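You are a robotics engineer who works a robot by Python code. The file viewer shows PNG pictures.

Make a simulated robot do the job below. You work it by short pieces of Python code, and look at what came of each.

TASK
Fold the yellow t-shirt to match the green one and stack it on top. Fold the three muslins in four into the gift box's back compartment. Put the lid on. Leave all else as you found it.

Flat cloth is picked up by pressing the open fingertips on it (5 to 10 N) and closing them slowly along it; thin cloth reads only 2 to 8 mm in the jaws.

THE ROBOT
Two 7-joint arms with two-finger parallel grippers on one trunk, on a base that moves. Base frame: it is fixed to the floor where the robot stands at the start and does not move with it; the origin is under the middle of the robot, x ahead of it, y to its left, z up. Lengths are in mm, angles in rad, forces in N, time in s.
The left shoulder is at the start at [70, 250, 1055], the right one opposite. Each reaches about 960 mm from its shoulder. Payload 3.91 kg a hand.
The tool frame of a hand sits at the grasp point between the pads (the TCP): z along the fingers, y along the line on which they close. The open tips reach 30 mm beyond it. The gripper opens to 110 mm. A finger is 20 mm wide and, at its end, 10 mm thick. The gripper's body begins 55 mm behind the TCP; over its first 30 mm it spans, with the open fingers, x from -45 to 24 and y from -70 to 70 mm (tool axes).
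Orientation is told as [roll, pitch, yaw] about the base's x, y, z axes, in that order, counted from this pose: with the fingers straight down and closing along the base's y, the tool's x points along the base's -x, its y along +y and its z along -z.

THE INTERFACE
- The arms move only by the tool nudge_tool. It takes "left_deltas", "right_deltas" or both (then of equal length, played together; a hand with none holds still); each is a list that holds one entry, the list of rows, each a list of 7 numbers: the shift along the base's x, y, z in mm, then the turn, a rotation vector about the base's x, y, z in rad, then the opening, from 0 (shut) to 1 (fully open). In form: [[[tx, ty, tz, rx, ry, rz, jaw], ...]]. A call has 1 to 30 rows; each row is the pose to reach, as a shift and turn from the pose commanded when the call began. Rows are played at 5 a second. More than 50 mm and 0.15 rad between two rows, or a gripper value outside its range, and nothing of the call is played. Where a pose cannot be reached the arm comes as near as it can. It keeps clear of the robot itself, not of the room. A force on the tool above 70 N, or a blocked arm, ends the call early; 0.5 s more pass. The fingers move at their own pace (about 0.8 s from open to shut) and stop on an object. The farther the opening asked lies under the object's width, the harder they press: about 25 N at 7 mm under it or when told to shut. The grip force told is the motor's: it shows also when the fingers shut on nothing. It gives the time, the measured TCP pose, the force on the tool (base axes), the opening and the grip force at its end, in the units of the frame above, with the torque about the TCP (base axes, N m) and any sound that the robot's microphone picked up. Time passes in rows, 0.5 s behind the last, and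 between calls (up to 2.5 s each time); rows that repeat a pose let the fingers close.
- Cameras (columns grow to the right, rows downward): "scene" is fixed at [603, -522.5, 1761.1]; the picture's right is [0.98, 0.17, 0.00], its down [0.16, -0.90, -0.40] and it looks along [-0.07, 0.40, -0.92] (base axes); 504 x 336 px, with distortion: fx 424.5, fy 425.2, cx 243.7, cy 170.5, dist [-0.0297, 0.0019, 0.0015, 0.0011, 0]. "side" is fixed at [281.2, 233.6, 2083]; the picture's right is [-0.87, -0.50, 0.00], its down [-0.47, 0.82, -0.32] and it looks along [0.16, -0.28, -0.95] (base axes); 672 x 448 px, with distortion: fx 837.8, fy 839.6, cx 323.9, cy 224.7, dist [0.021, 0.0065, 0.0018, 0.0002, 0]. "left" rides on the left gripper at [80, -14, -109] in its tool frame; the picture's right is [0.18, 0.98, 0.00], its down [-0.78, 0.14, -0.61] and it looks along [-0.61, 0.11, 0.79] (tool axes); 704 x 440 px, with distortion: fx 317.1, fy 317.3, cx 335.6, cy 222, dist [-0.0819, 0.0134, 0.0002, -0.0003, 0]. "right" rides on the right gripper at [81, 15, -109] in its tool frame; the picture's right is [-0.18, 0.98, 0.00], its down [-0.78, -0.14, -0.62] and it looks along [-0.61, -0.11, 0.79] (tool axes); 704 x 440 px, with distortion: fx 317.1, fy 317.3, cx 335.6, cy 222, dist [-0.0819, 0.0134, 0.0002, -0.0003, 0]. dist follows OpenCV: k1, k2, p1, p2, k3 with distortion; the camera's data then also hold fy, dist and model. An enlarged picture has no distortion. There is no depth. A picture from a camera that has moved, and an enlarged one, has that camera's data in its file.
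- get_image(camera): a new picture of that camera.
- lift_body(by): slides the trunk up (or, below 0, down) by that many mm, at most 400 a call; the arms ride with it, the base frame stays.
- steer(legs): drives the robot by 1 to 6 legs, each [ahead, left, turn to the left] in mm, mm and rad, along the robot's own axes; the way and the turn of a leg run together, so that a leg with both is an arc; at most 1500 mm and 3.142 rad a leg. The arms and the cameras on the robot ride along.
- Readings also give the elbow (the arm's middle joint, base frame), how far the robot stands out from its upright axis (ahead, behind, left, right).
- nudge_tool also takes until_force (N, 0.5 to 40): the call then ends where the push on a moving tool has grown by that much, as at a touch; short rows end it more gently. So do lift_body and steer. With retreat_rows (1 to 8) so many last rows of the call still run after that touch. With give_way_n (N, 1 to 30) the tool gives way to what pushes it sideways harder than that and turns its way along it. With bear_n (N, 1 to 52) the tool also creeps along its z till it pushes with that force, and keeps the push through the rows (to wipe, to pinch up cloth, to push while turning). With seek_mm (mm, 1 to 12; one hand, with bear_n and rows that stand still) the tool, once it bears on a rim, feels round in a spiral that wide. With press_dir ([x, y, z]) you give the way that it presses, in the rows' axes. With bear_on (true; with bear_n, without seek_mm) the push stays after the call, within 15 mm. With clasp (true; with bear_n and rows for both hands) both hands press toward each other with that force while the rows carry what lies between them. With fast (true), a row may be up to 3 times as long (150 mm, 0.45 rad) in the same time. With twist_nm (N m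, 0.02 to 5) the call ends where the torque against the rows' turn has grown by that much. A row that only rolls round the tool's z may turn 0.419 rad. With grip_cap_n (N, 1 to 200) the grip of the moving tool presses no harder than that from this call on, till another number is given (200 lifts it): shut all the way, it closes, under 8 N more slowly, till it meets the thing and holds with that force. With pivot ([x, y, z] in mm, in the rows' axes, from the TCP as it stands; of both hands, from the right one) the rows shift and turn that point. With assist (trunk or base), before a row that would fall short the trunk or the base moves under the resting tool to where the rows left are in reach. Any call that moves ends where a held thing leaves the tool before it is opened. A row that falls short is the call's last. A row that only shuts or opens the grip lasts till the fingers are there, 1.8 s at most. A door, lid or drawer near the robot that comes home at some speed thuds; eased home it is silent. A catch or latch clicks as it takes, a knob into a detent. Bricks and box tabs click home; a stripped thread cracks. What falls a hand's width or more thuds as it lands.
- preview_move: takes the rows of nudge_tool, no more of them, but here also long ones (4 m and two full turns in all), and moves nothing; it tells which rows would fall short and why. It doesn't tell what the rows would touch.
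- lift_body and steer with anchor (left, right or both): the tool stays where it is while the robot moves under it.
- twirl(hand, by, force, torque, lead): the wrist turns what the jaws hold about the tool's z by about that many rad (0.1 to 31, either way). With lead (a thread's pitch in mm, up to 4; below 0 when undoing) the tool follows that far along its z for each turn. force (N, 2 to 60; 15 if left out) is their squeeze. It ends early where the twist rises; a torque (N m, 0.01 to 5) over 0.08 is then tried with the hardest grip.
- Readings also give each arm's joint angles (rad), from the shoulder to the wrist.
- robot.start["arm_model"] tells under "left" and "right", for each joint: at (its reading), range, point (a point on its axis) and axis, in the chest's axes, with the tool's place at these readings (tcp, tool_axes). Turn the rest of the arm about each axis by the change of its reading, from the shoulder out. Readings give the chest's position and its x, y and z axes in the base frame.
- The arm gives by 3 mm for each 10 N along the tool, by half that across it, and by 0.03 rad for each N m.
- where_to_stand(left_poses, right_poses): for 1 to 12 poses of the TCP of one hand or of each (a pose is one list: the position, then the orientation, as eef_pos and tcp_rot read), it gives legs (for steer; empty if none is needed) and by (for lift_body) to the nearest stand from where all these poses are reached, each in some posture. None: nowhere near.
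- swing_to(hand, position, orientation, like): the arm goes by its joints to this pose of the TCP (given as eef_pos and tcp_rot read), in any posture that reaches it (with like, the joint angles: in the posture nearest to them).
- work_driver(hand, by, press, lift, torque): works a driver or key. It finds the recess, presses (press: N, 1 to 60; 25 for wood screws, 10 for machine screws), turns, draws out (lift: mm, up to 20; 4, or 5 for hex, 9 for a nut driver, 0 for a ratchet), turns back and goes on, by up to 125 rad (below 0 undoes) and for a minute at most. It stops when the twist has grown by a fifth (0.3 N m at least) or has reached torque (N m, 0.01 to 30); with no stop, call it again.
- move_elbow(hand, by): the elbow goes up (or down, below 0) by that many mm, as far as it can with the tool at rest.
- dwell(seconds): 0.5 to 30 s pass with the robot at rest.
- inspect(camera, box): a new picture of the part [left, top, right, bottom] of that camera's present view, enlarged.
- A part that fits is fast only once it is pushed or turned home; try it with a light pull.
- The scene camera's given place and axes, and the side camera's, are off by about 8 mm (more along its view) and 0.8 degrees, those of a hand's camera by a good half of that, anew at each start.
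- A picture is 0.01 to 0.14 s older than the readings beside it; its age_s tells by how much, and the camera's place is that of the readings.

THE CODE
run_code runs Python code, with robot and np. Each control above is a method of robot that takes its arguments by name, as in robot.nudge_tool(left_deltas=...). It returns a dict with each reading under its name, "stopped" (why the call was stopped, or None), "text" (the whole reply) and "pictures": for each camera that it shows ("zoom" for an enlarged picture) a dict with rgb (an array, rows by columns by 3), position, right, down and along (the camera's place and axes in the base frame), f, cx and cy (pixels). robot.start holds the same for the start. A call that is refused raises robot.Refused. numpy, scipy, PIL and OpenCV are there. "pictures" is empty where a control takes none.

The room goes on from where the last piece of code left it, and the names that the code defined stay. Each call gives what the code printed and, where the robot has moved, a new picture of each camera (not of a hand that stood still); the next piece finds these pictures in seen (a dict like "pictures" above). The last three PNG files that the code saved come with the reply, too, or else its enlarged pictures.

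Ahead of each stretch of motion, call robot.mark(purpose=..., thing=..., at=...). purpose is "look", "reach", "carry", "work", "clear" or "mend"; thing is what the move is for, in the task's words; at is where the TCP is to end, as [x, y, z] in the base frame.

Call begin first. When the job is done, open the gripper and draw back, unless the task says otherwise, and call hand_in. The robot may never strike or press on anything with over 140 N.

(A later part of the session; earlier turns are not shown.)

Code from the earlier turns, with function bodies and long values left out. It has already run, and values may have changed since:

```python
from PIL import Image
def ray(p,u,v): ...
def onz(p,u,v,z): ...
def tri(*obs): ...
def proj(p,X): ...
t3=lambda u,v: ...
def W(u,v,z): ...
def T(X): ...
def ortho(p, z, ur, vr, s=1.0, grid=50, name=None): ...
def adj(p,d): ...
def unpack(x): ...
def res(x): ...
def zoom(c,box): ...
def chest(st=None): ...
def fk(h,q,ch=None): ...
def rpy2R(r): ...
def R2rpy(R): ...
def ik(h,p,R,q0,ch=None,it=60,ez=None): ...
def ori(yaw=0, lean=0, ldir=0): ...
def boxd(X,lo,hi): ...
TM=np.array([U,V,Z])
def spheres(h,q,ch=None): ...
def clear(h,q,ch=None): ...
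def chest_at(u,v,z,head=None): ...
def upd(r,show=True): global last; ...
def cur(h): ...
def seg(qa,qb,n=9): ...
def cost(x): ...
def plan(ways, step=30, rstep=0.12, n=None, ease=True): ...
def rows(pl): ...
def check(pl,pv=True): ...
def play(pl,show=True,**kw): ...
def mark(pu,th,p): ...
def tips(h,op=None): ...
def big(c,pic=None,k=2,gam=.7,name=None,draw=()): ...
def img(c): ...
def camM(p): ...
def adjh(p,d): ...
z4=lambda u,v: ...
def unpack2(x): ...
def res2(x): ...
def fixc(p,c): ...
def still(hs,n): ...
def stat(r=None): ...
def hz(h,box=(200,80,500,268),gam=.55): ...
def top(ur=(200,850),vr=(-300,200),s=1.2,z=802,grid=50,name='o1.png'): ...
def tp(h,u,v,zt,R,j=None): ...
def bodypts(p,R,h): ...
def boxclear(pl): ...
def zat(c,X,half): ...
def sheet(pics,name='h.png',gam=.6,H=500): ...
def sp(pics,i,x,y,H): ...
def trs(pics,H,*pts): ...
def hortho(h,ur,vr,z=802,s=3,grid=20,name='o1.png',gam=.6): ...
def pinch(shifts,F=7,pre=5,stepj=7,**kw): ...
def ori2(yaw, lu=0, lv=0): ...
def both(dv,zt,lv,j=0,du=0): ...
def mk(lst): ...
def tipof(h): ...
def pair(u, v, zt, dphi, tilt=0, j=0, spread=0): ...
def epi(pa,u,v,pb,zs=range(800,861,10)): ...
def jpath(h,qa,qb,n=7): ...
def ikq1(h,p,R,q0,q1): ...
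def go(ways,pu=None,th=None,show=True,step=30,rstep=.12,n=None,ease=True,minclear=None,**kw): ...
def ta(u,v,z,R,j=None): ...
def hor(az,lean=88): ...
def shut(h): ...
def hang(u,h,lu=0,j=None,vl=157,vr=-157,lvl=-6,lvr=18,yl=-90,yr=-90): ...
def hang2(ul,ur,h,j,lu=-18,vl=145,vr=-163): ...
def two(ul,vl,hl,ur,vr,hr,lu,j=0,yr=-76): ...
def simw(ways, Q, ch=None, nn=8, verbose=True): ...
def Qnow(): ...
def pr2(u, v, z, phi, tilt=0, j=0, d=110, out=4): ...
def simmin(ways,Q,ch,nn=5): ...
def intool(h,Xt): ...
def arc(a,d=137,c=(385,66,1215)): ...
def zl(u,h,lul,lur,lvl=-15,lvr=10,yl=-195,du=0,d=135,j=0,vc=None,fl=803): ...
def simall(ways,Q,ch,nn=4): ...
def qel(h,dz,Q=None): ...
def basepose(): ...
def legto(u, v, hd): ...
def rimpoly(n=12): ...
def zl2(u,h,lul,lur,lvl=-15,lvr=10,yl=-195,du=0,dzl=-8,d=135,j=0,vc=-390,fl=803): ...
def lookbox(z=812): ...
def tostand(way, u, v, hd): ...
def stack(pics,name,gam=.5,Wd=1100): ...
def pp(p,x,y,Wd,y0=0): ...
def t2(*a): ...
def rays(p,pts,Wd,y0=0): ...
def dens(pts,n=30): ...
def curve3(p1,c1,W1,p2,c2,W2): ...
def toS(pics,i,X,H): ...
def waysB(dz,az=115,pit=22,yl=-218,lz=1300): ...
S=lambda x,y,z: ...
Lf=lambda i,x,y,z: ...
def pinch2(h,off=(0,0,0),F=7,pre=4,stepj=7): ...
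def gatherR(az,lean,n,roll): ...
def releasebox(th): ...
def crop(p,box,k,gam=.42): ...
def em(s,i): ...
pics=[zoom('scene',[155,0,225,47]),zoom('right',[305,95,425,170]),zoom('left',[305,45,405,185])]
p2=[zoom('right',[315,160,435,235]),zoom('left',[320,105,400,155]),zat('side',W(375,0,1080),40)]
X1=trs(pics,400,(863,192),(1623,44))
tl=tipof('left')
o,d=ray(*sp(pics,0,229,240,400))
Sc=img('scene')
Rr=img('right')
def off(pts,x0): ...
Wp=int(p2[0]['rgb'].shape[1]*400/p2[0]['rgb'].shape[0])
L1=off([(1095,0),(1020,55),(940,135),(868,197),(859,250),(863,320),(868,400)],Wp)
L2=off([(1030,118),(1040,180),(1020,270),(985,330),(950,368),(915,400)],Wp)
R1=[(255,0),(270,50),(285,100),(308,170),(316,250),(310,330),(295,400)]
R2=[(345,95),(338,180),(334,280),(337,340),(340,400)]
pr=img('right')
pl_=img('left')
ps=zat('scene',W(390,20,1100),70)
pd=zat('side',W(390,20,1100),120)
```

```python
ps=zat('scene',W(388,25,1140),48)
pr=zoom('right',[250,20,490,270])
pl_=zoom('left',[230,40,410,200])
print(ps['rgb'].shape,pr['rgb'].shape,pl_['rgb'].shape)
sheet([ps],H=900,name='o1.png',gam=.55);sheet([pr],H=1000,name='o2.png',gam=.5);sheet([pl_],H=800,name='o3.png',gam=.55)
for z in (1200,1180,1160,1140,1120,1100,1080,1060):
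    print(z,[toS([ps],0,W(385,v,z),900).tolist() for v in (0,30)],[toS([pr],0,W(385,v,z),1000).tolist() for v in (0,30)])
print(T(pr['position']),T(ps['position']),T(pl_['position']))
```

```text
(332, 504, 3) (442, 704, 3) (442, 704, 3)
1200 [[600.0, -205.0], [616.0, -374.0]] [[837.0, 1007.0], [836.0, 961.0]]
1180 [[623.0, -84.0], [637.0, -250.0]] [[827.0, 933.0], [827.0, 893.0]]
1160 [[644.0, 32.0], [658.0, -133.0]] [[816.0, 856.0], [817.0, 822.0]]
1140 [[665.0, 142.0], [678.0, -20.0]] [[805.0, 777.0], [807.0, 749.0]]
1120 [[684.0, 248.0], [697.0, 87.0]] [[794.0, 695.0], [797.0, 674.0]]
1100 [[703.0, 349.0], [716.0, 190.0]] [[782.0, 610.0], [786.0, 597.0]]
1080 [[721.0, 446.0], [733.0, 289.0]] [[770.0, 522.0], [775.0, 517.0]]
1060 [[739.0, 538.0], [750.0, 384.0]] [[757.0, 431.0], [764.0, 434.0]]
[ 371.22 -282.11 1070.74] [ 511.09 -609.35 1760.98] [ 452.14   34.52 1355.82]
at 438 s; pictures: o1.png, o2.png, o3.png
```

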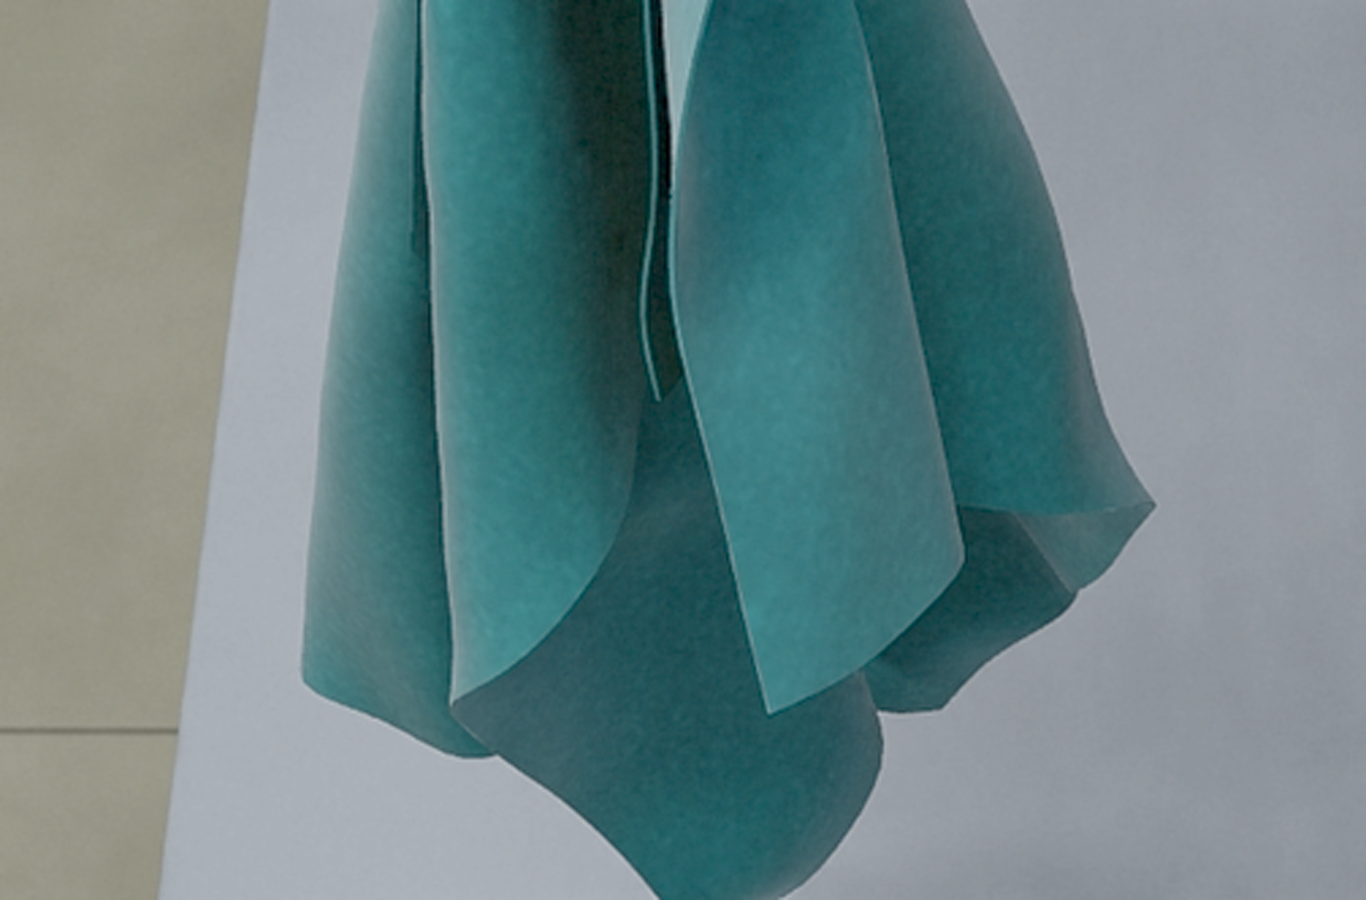

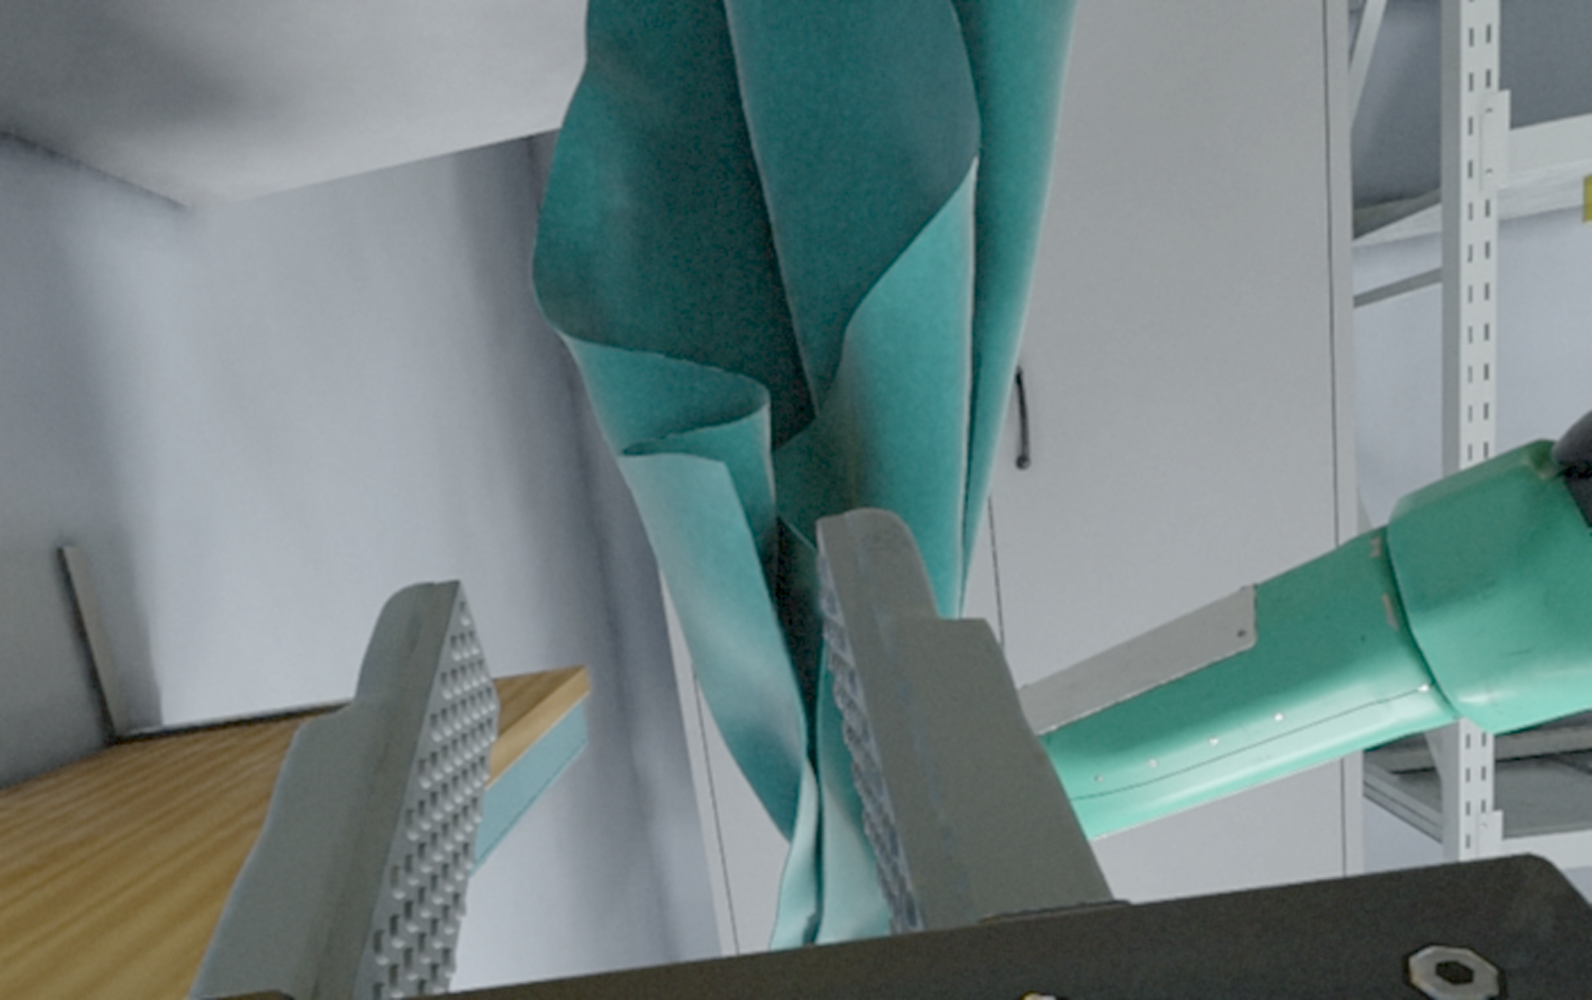

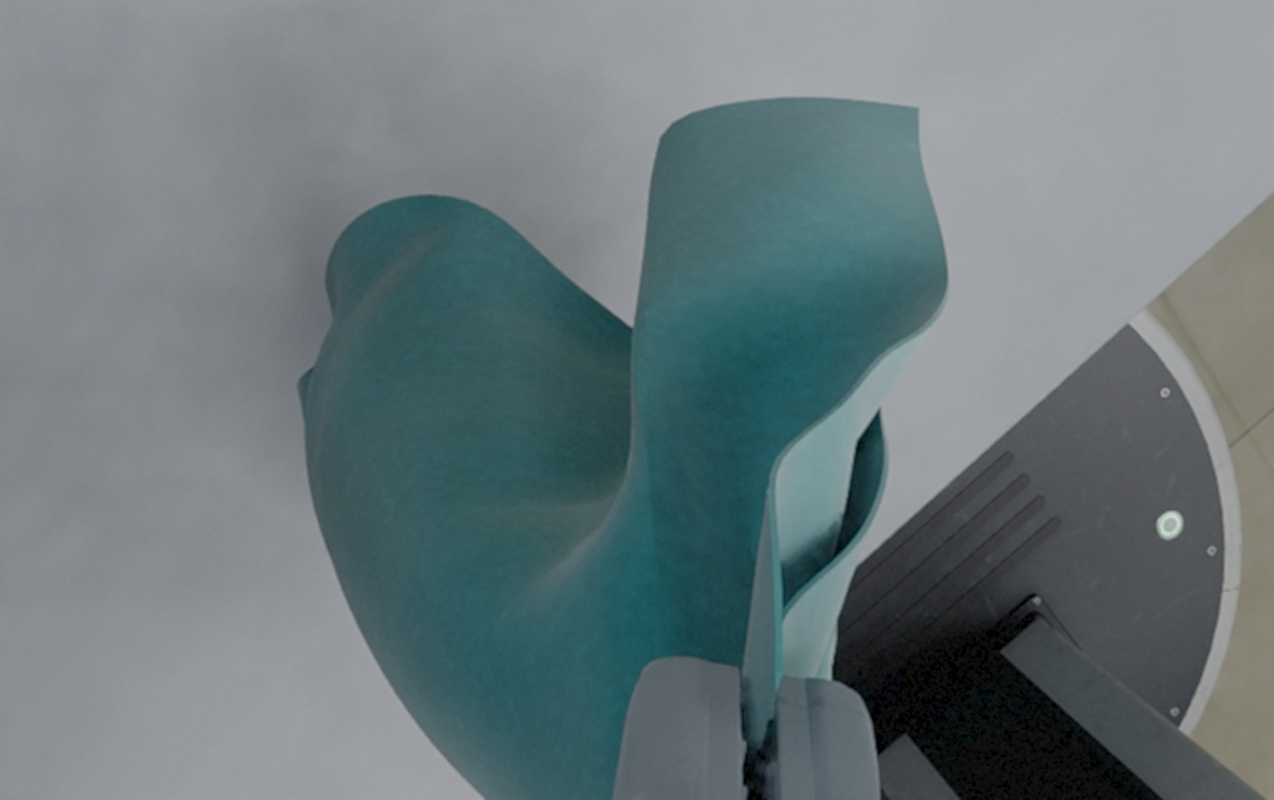

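```python
ps=zat('scene',W(386,25,1165),42)
pl_=zoom('left',[290,50,410,185])
print(ps['rgb'].shape,pl_['rgb'].shape)
stack([ps],'o1.png',gam=.5,Wd=1400);stack([pl_],'o2.png',gam=.5,Wd=1400)
def toP(p,X,Wd): k=p['rgb'].shape[1]/Wd;return ((proj(p,X)[0]+.5)/k-.5).round()
print(toP(ps,tipof('left'),1400),toP(pl_,tipof('left'),1400))
```

```text
(332, 504, 3) (442, 704, 3)
[ 652. -632.] [619. 906.]
at 438 s; pictures: o1.png, o2.png
```

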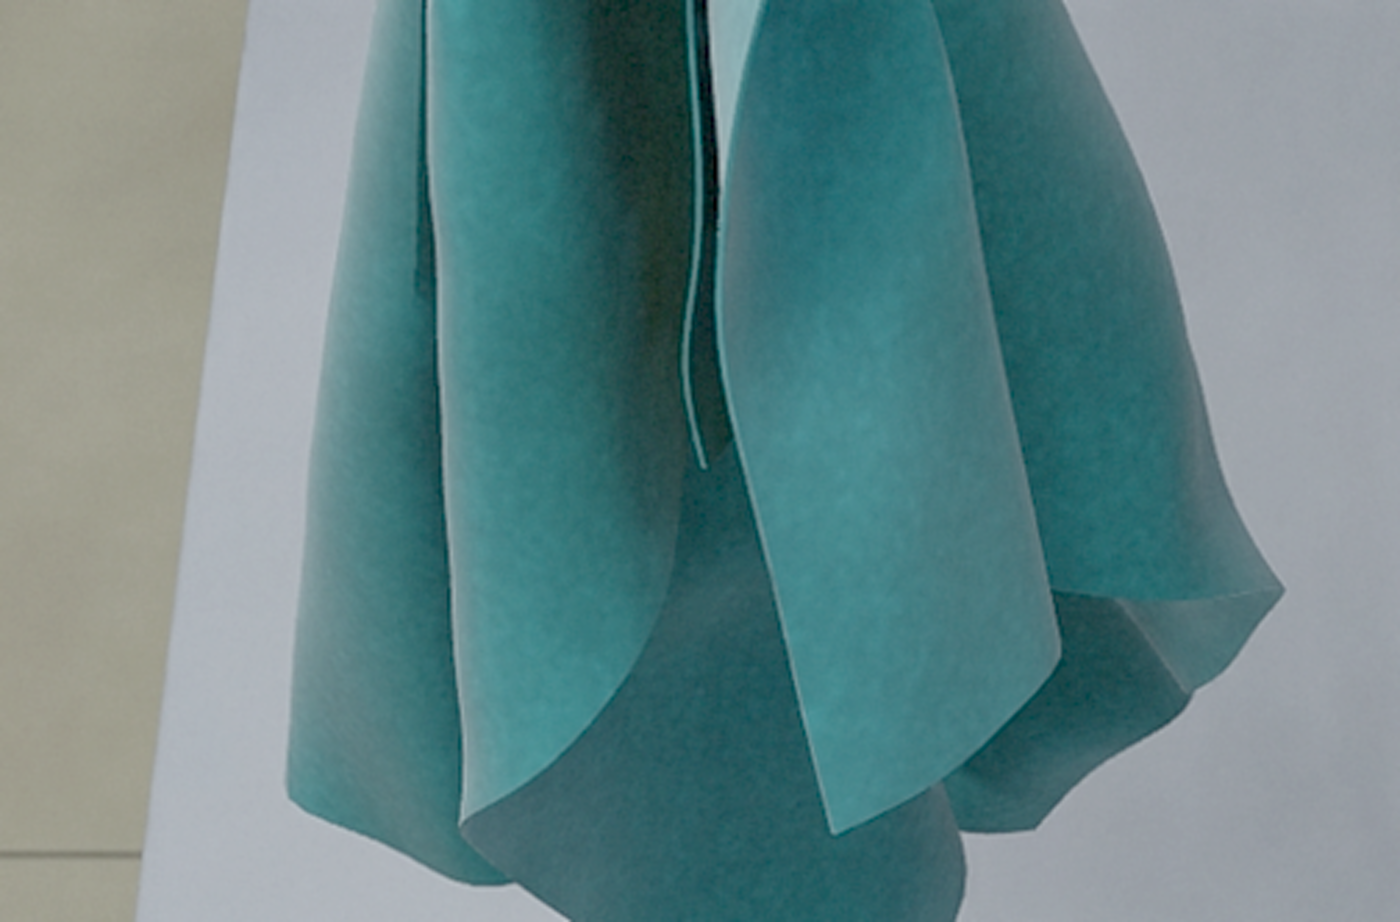

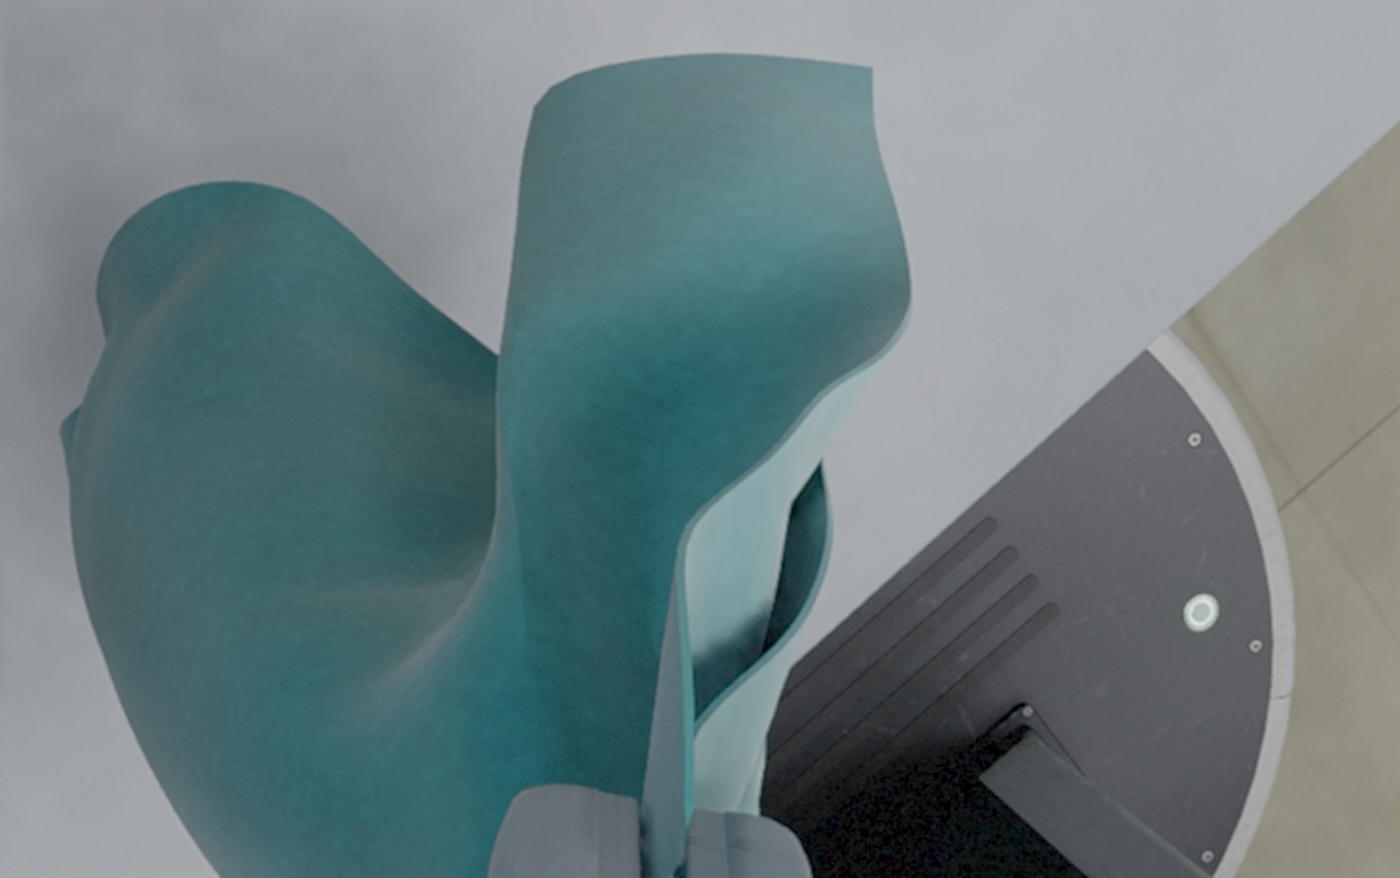

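```python
e1s=[(765,0),(745,70),(728,150),(720,230),(720,320),(730,400),(755,500),(790,650),(815,760),(833,832)]
e1l=[(873,68),(876,140),(895,210),(910,280),(905,325),(880,358),(830,392),(780,445),(720,497),(685,535),(680,580),(688,660),(690,740),(690,810)]
e2s=[(690,0),(695,100),(698,200),(692,290),(684,360),(688,410),(705,468)]
e2l=[(690,740),(720,700),(770,655),(805,610),(825,560),(830,520),(822,465)]
Lt=T(tipof('left'))
print('corner1',t2(pp(ps,833,832,1400),pp(pl_,873,68,1400)))
print('e1');
for X,e in curve3(ps,e1s,1400,pl_,e1l,1400): print(X.round(),round(e,1),round(np.linalg.norm(X-Lt)))
print('e2')
for X,e in curve3(ps,e2s,1400,pl_,e2l,1400): print(X.round(),round(e,1),round(np.linalg.norm(X-Lt)))
print('e2 from left')
for X,e in curve3(pl_,e2l,1400,ps,[(685,-150),(688,-70)]+e2s,1400): print(X.round(),round(e,1),round(np.linalg.norm(X-Lt)))
```

```text
corner1 (array([ 389.8,  -36.4, 1065.3]), [2.6, 2.6])
e1
[ 396.   -4. 1170.] 0.1 68
[ 392.   -5. 1161.] 0.0 74
[ 389.   -8. 1150.] 0.1 82
[ 387.  -10. 1140.] 0.1 91
[ 385.  -13. 1129.] 0.1 102
[ 386.  -16. 1119.] 0.0 111
[ 387.  -21. 1107.] 0.1 124
[ 390.  -28. 1089.] 0.1 143
[ 391.  -34. 1075.] 1.8 158
[ 392.  -37. 1065.] 5.2 168
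e2
[ 384.   11. 1155.] 1.8 66
[ 383.    9. 1141.] 5.2 79
[ 381.    7. 1127.] 8.4 92
[ 379.    5. 1114.] 10.4 104
[ 376.    4. 1104.] 11.6 114
[ 376.    3. 1096.] 13.6 122
[ 377.    2. 1088.] 17.4 130
e2 from left
[ 370.   39. 1157.] 12.1 54
[ 373.   34. 1161.] 10.3 51
[ 375.   28. 1166.] 9.2 49
[ 378.   23. 1170.] 7.4 48
[ 381.   18. 1172.] 4.5 48
[ 384.   16. 1173.] 1.7 49
[ 385.   12. 1163.] 0.0 60
at 438 s; pictures: none, as the robot has not moved
```

```python
prz=lambda x,y: sp([pr],0,x,y,1000)
print('-u bend',t2(pp(ps,462,822,1400),prz(975,160)))
print('corner1',t2(pp(ps,833,832,1400),prz(725,462)))
print('+u bend',t2(pp(ps,1060,655,1400),prz(622,455)))
for q_ in [(780,517),(815,550),(822,600),(778,450)]:
    print('c2?',q_,t2(pp(ps,705,468,1400),prz(*q_)))
o,d=ray(*pp(ps,705,468,1400))
for v in (-10,0,10,20,30,40):
    t=(v-T(o)[1])/(TM@d)[1];X=o+d*t;print(v,T(X).round(),round(np.linalg.norm(X-tipof('left'))),toS([pr],0,X,1000))
print('e1 in right');
for X in [(392,-5,1161),(387,-10,1140),(386,-16,1119),(390,-28,1089),(390,-36,1065)]: print(X,toS([pr],0,W(*X),1000))
```

```text
-u bend (array([ 332.7,    7.3, 1013.6]), [0.3, 0.3])
corner1 (array([ 391.4,  -37.1, 1065.9]), [1.2, 1.2])
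+u bend (array([ 417.3,   -3. , 1059.6]), [1.9, 1.9])
c2? (780, 517) (array([ 379.3,    7.5, 1080.4]), [3.8, 3.8])
c2? (815, 550) (array([ 376.4,    1.7, 1087.8]), [0.5, 0.5])
c2? (822, 600) (array([ 377.3,   -7.4, 1098.1]), [1.7, 1.7])
c2? (778, 450) (array([ 377.2,   20.7, 1065.5]), [4.7, 4.7])
-10 [ 379.  -10. 1101.] 124 [806. 614.]
0 [ 377.   -0. 1090.] 129 [810. 559.]
10 [ 375.   10. 1079.] 136 [813. 507.]
20 [ 373.   20. 1068.] 144 [817. 457.]
30 [ 371.   30. 1057.] 153 [820. 409.]
40 [ 368.   40. 1046.] 163 [824. 363.]
e1 in right
(392, -5, 1161) [788. 870.]
(387, -10, 1140) [796. 789.]
(386, -16, 1119) [787. 704.]
(390, -28, 1089) [746. 576.]
(390, -36, 1065) [726. 456.]
at 438 s; pictures: none, as the robot has not moved
```

```python
R_=ori(86,67,86)
go({'right':[ta(385,-62,1122,R_,56)]},'reach','teal muslin',step=22)
pr2=zoom('right',[230,20,490,270]);ps2=zat('scene',W(386,25,1150),48)
stack([pr2],'o1.png',gam=.5,Wd=1500);stack([ps2],'o2.png',gam=.5,Wd=1400)
```

```text
chk right 5 rows {'shelf': 86, 'wall': 360, 'box': 171, 'table': 242, 'lid': 114} err 0.0 q [ 1.62  1.1  -1.43  2.26  2.25 -0.62 -0.59]
 arms apart 188
 pv: every row is in reach
L uvz [ 384.9   59.2 1236.8] z [ 0.   -0.26 -0.97] x [ 0.64 -0.74  0.2 ] F [ 0.6 -0.2 -0.3] op 2.3 g 25.0 
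   q [ 1.98  0.56 -1.27  1.89  2.11 -1.66 -2.52] elb [ 332.  451. 1286.] [142, 349, 516, 327, 120]
R uvz [ 382.8  -89.8 1133.8] z [ 0.06  0.92 -0.39] x [-0.02 -0.38 -0.92] F [-1.6  0.3 -0.3] op 54.3 g 0.0 
   q [ 1.63  1.11 -1.43  2.27  2.25 -0.62 -0.59] elb [ 207. -594. 1158.] [90, 373, 206, 276, 117]
chest [ -54.    5. 1143.] t 439.6
at 440 s; pictures: scene, right, side, o1.png, o2.png
```

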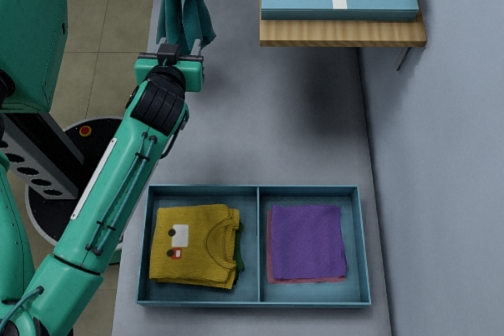

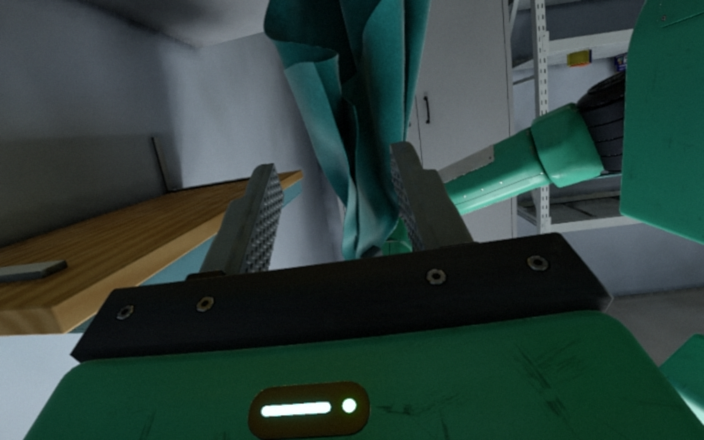

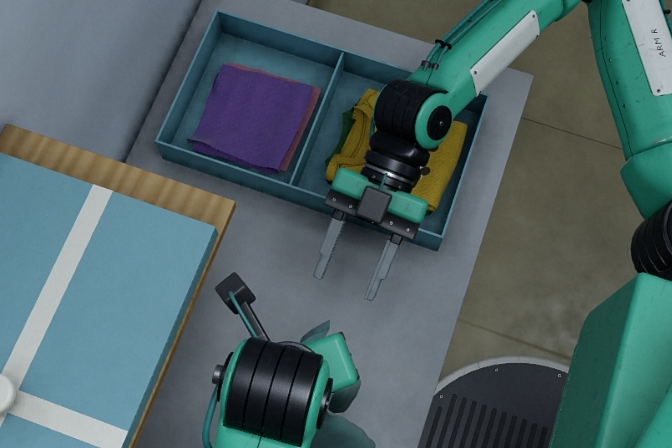

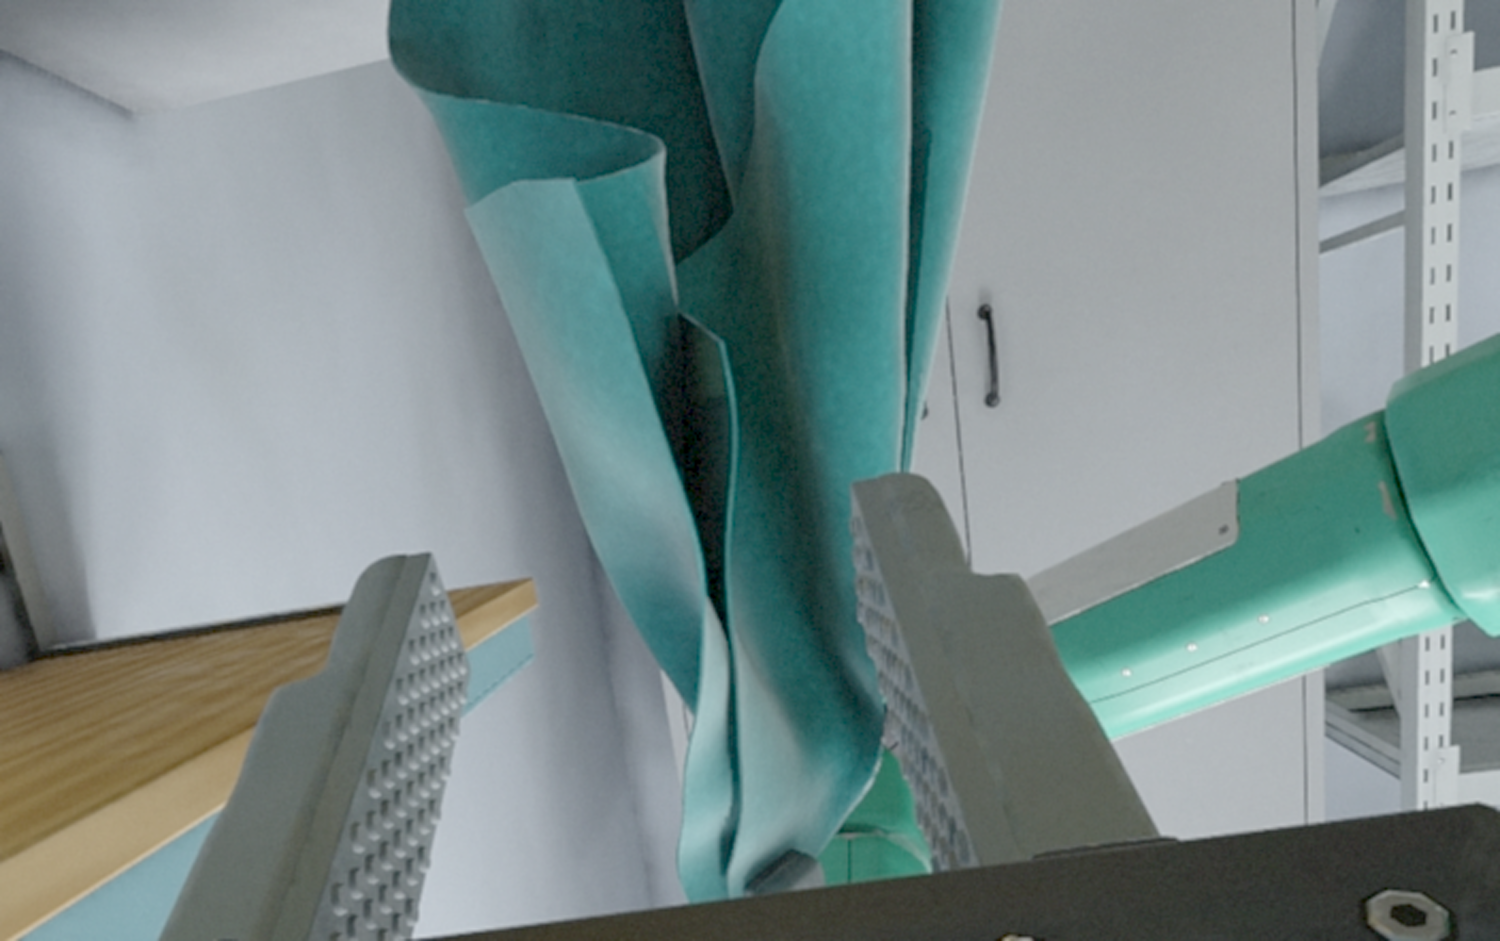

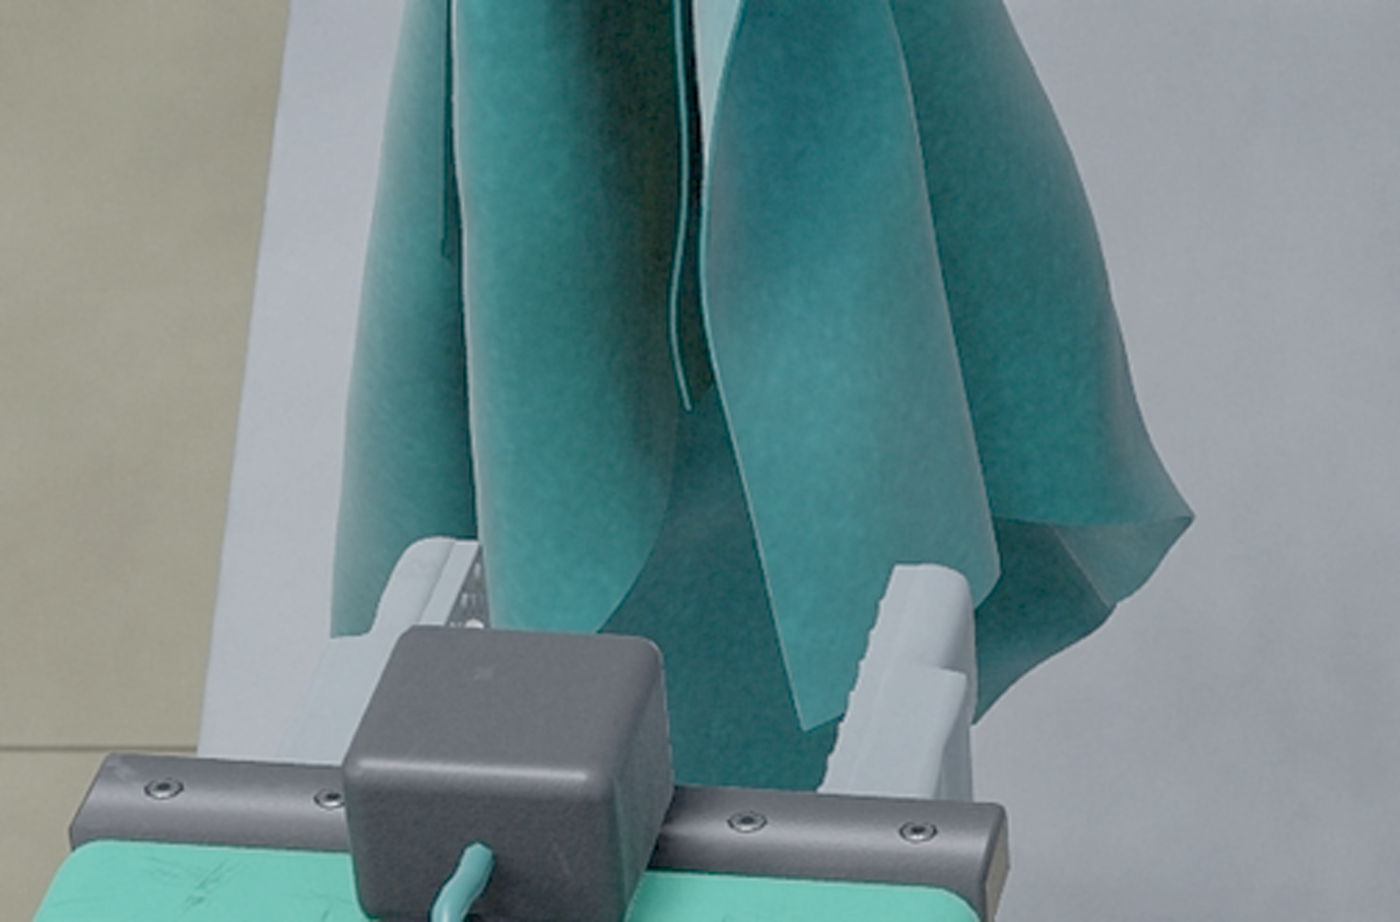

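```python
c2,e=t2(pp(ps2,689,408,1400),pp(pr2,722,343,1500));c1,e1=t2(pp(ps2,806,730,1400),pp(pr2,574,179,1500))
Lt=T(tipof('left'));print('c1',c1,e1,np.linalg.norm(c1-Lt),'c2',c2,e,np.linalg.norm(c2-Lt))
e2r=[(722,343),(733,390),(737,440),(730,510),(726,570),(731,640),(737,710),(741,780),(735,840),(728,890)]
e1r=[(574,179),(610,280),(650,390),(690,510),(707,590),(703,660),(693,740),(683,810),(680,870),(688,900)]
e2s2=[(689,408),(677,365),(672,310),(678,250),(684,180),(683,90),(677,0)]
e1s2=[(806,730),(775,600),(745,470),(718,370),(704,290),(705,200),(715,110),(742,0)]
print('e1 r/s');[print(X.round(),round(e,1),round(np.linalg.norm(X-Lt))) for X,e in curve3(ps2,e1s2,1400,pr2,e1r,1500)]
print('e2 r/s');[print(X.round(),round(e,1),round(np.linalg.norm(X-Lt))) for X,e in curve3(ps2,e2s2,1400,pr2,e2r,1500)]
print('e1 r/l');[print(X.round(),round(e,1),round(np.linalg.norm(X-Lt))) for X,e in curve3(pr2,e1r,1500,pl_,e1l,1400)]
print('e2 r/l');[print(X.round(),round(e,1),round(np.linalg.norm(X-Lt))) for X,e in curve3(pr2,e2r,1500,pl_,e2l,1400)]
```

```text
c1 [ 391.6  -37.8 1067.3] [1.8, 1.8] 166.58018768206705 c2 [ 375.9    0.7 1089.6] [1.1, 1.1] 128.95944831875852
e1 r/s
[ 393.  -38. 1067.] 3.6 167
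[ 389.  -25. 1078.] 0.0 150
[ 387.  -16. 1095.] 0.0 131
[ 385.  -11. 1109.] 0.0 116
[ 384.   -6. 1120.] 0.1 105
[ 384.    4. 1126.] 0.0 95
[ 385.   16. 1130.] 0.0 85
[ 388.   38. 1129.] 0.1 80
e2 r/s
[ 377.    1. 1089.] 2.3 129
[ 375.    7. 1091.] 0.0 126
[ 375.   13. 1096.] 0.0 119
[ 375.   22. 1098.] 0.0 114
[ 376.   32. 1101.] 0.0 109
[ 382.   16. 1134.] 0.0 82
[ 383.   18. 1148.] 0.0 69
e1 r/l
[ 390.  -36. 1068.] 2.4 165
[ 388.  -31. 1081.] 0.1 151
[ 386.  -23. 1097.] 0.1 134
[ 383.  -16. 1117.] 0.0 114
[ 383.  -11. 1131.] 0.1 99
[ 386.   -8. 1144.] 0.1 87
[ 390.   -5. 1159.] 0.1 74
[ 395.   -2. 1174.] 0.0 64
[ 398.    2. 1188.] 0.0 55
[ 402.   30. 1205.] 0.0 28
e2 r/l
[ 375.    3. 1090.] 14.8 128
[ 374.    4. 1098.] 11.4 120
[ 375.    5. 1107.] 9.1 112
[ 378.    7. 1119.] 8.0 100
[ 380.    8. 1130.] 6.7 89
[ 382.   10. 1144.] 3.3 76
[ 383.   12. 1158.] 0.0 63
[ 384.   16. 1174.] 0.0 49
[ 388.   19. 1188.] 0.0 38
[ 391.   22. 1201.] 0.0 31
at 440 s; pictures: none, as the robot has not moved
```

```python
Rc=ori(67,76,67);f=TM@Rc[:,2];print(f)
E=np.array([374.5,4,1104.]);cdir=np.array([np.sin(np.radians(67)),-np.cos(np.radians(67)),0])
E0=E-cdir*2+np.array([1.5,0,0])
go({'right':[ta(*(E0-f*50),Rc,26),ta(*(E0-f*14),Rc,20)]},'reach','teal muslin',step=16)
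pr3=zoom('right',[240,40,440,240]);ps3=zat('scene',W(380,10,1120),45);sheet([pr3,ps3],H=620,gam=.5,name='o1.png')
```

```text
[ 0.38  0.89 -0.24]
 chk right 6 rows {'shelf': 100, 'wall': 384, 'box': 184, 'table': 235, 'lid': 127} err 53.2 q [ 1.59  1.   -1.52  2.49  0.75 -0.44  0.92]
 arms apart 166
 pv: right hand would fall short: row 3, 4, 5 (row 3: joint 4 at its end (1 is at the shoulder); short by 4.0 mm and 0.035 rad; another posture of the arm reaches the last pose; with assist the robot looks for a place from which the rows are in reach)
NOT PLAYED
at 440 s; pictures: scene, side, o1.png
```

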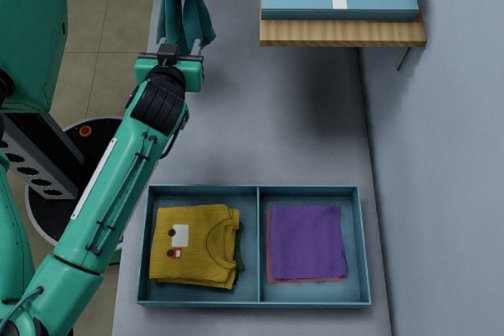

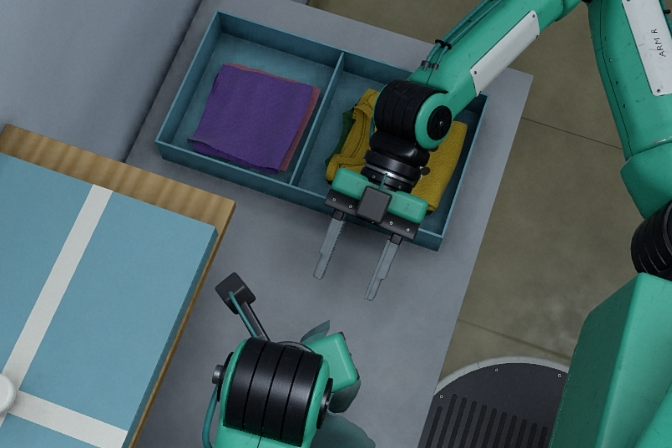

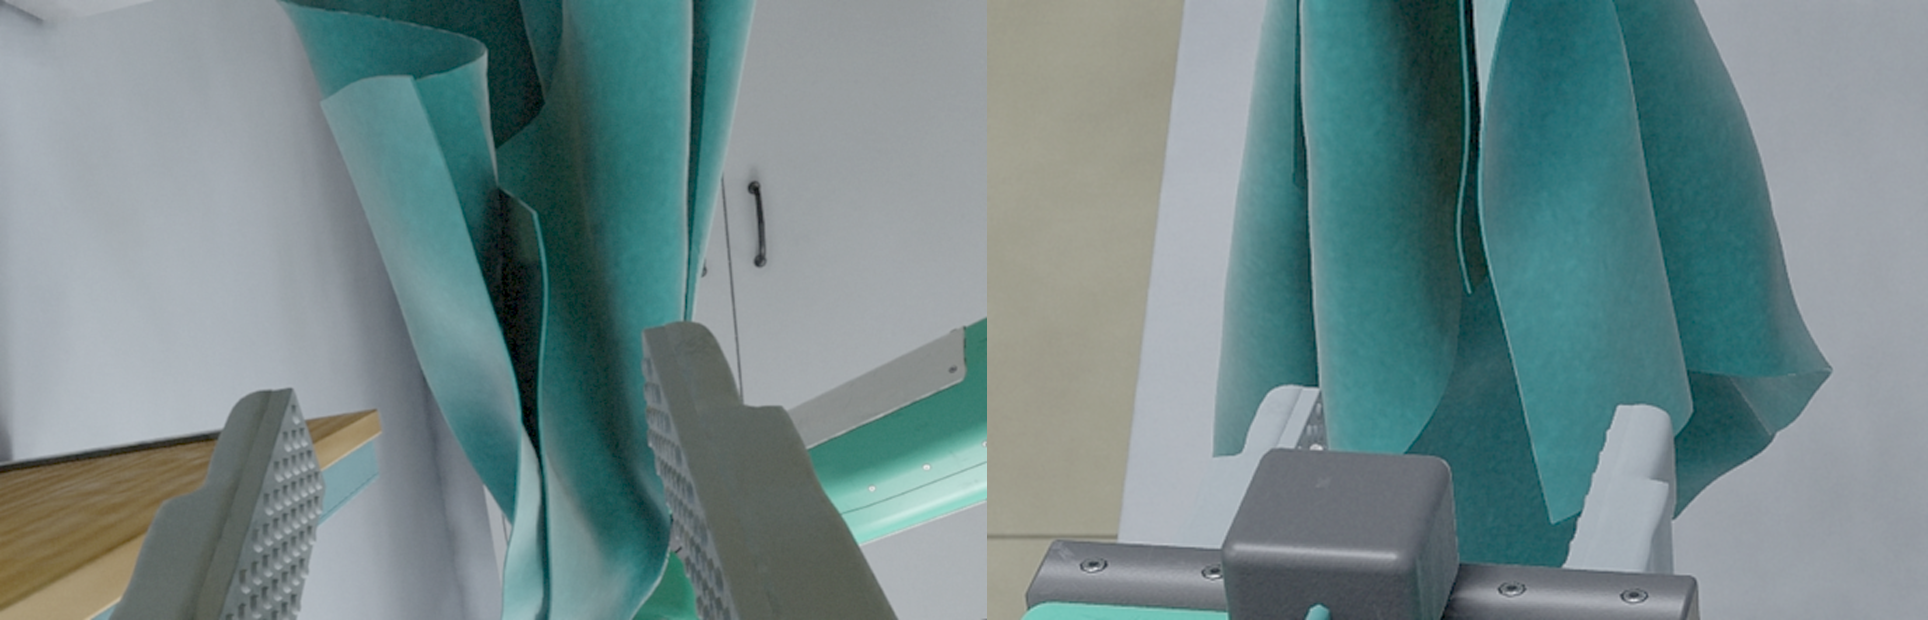

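```python
az=72;Rc=ori(az,65,az);f=TM@Rc[:,2];cdir=np.array([np.sin(np.radians(az)),-np.cos(np.radians(az)),0])
E=np.array([375,4,1105.])
go({'right':[ta(*(E-f*42-cdir*5),Rc,26),ta(*(E-f*16-cdir*7),Rc,19),ta(*(E-f*6-cdir*2),Rc,19)]},'reach','teal muslin',step=14)
pr3=zoom('right',[240,40,440,240]);ps3=zat('scene',W(380,10,1120),45);sheet([pr3,ps3],H=620,gam=.5,name='o1.png')
```

```text
chk right 7 rows {'shelf': 95, 'wall': 379, 'box': 206, 'table': 266, 'lid': 119} err 0.0 q [ 1.89  0.93 -1.72  2.43  1.3  -0.42  0.54]
 arms apart 146
 pv: every row is in reach
L uvz [ 384.7   59.4 1236.9] z [ 0.   -0.26 -0.97] x [ 0.64 -0.74  0.2 ] F [ 0.8  0.2 -0.3] op 2.3 g 24.7 
   q [ 1.98  0.56 -1.27  1.89  2.11 -1.66 -2.52] elb [ 332.  451. 1286.] [142, 349, 517, 327, 120]
R uvz [ 363.6  -26.3 1120.5] z [ 0.28  0.86 -0.42] x [-0.14 -0.4  -0.91] F [-1.1  0.1  0.1] op 18.2 g 0.0 
   q [ 1.88  0.94 -1.7   2.44  1.3  -0.43  0.55] elb [ 253. -556. 1219.] [115, 407, 218, 269, 122]
chest [ -53.    5. 1143.] t 441.5
at 442 s; pictures: scene, right, side, o1.png
```

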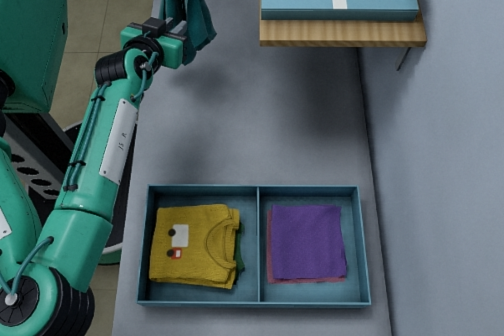

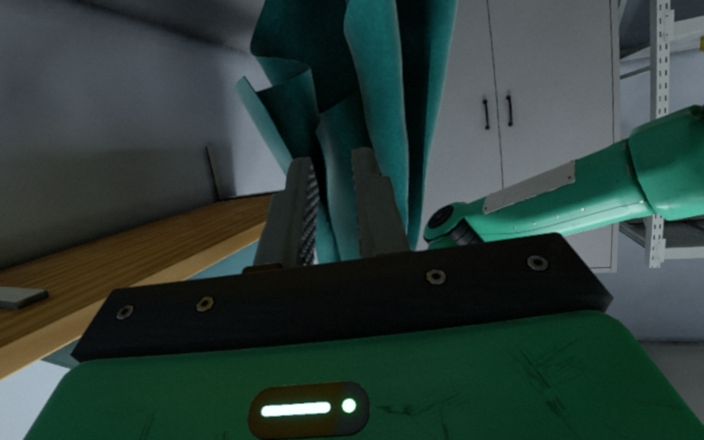

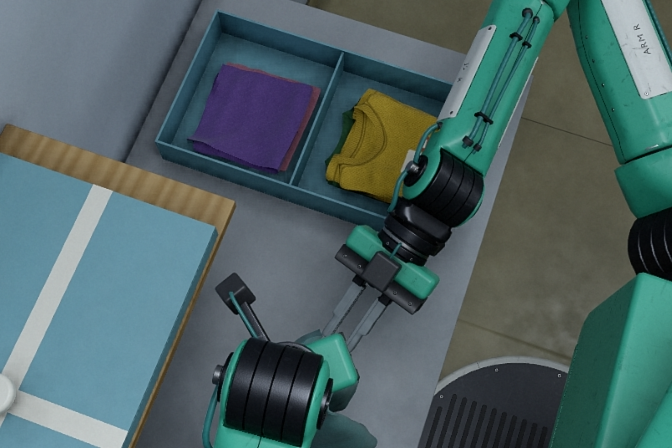

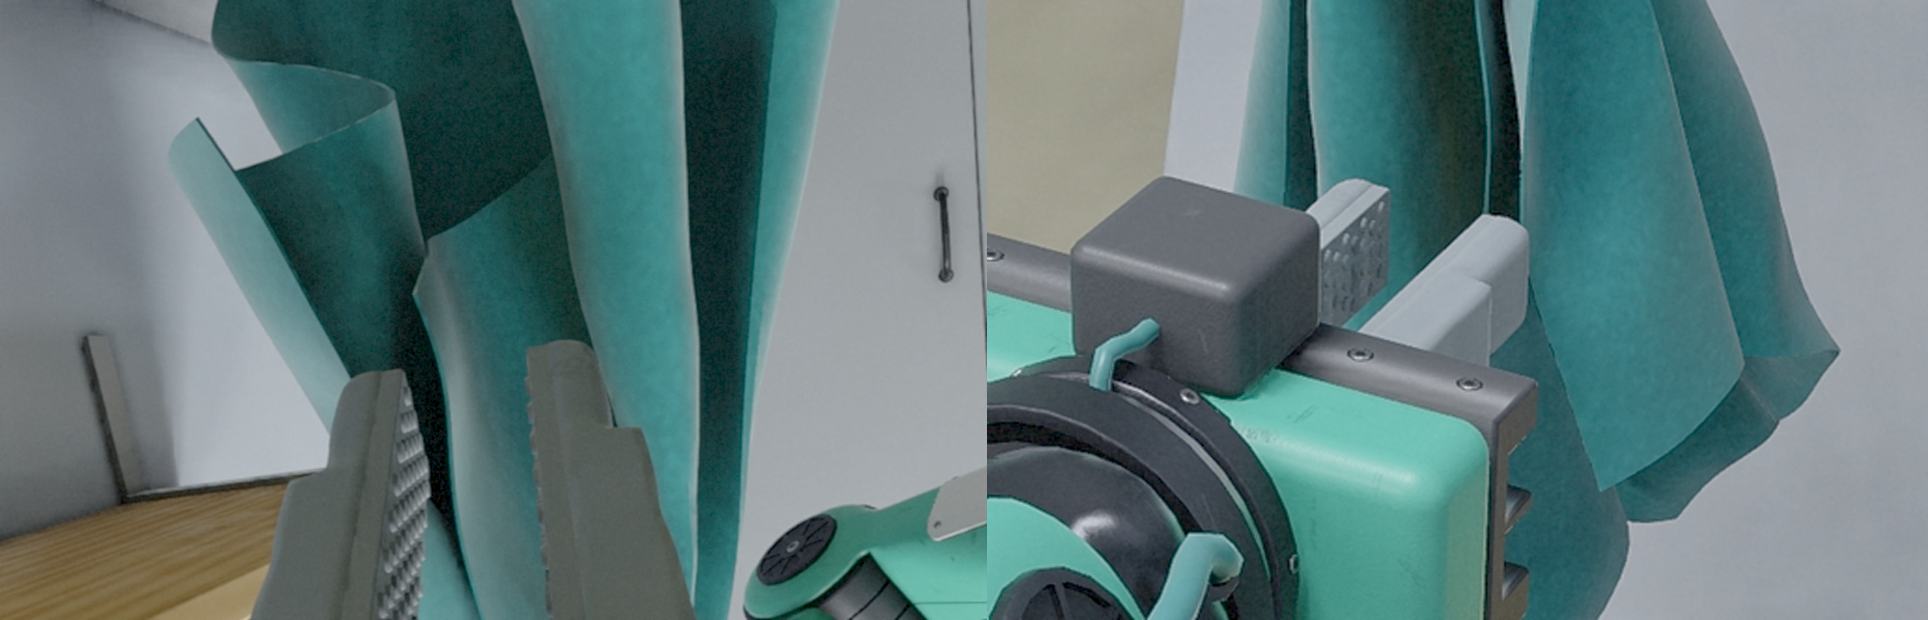

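```python
Eg=E+f*13+cdir*2.5+np.array([0,0,2.])
go({'right':[ta(*(E+f*0+cdir*1.5),Rc,19),ta(*Eg,Rc,17)]},'reach','teal muslin',step=10,show=False)
shut('right')
pr3=zoom('right',[240,40,440,240]);ps3=zat('scene',W(380,10,1120),45);sheet([pr3,ps3],H=620,gam=.5,name='o1.png')
```

```text
chk right 3 rows {'shelf': 102, 'wall': 394, 'box': 215, 'table': 260, 'lid': 107} err 0.0 q [ 1.85  0.88 -1.69  2.4   1.23 -0.44  0.59]
 arms apart 141
 pv: every row is in reach
L uvz [ 384.9   59.6 1236.8] z [ 0.   -0.26 -0.97] x [ 0.64 -0.74  0.2 ] F [ 0.8  0.1 -0.7] op 2.3 g 25.5 
   q [ 1.98  0.56 -1.27  1.89  2.11 -1.66 -2.52] elb [ 332.  451. 1286.] [142, 349, 517, 327, 120]
R uvz [ 372.7  -11.6 1114.5] z [ 0.28  0.86 -0.43] x [-0.13 -0.41 -0.9 ] F [-1.   0.3  0.1] op 1.5 g 25.2 
   q [ 1.85  0.88 -1.68  2.4   1.23 -0.45  0.6 ] elb [ 271. -542. 1216.] [106, 398, 219, 263, 111]
chest [ -53.    5. 1143.] t 444.0
at 444 s; pictures: scene, right, side, o1.png
```

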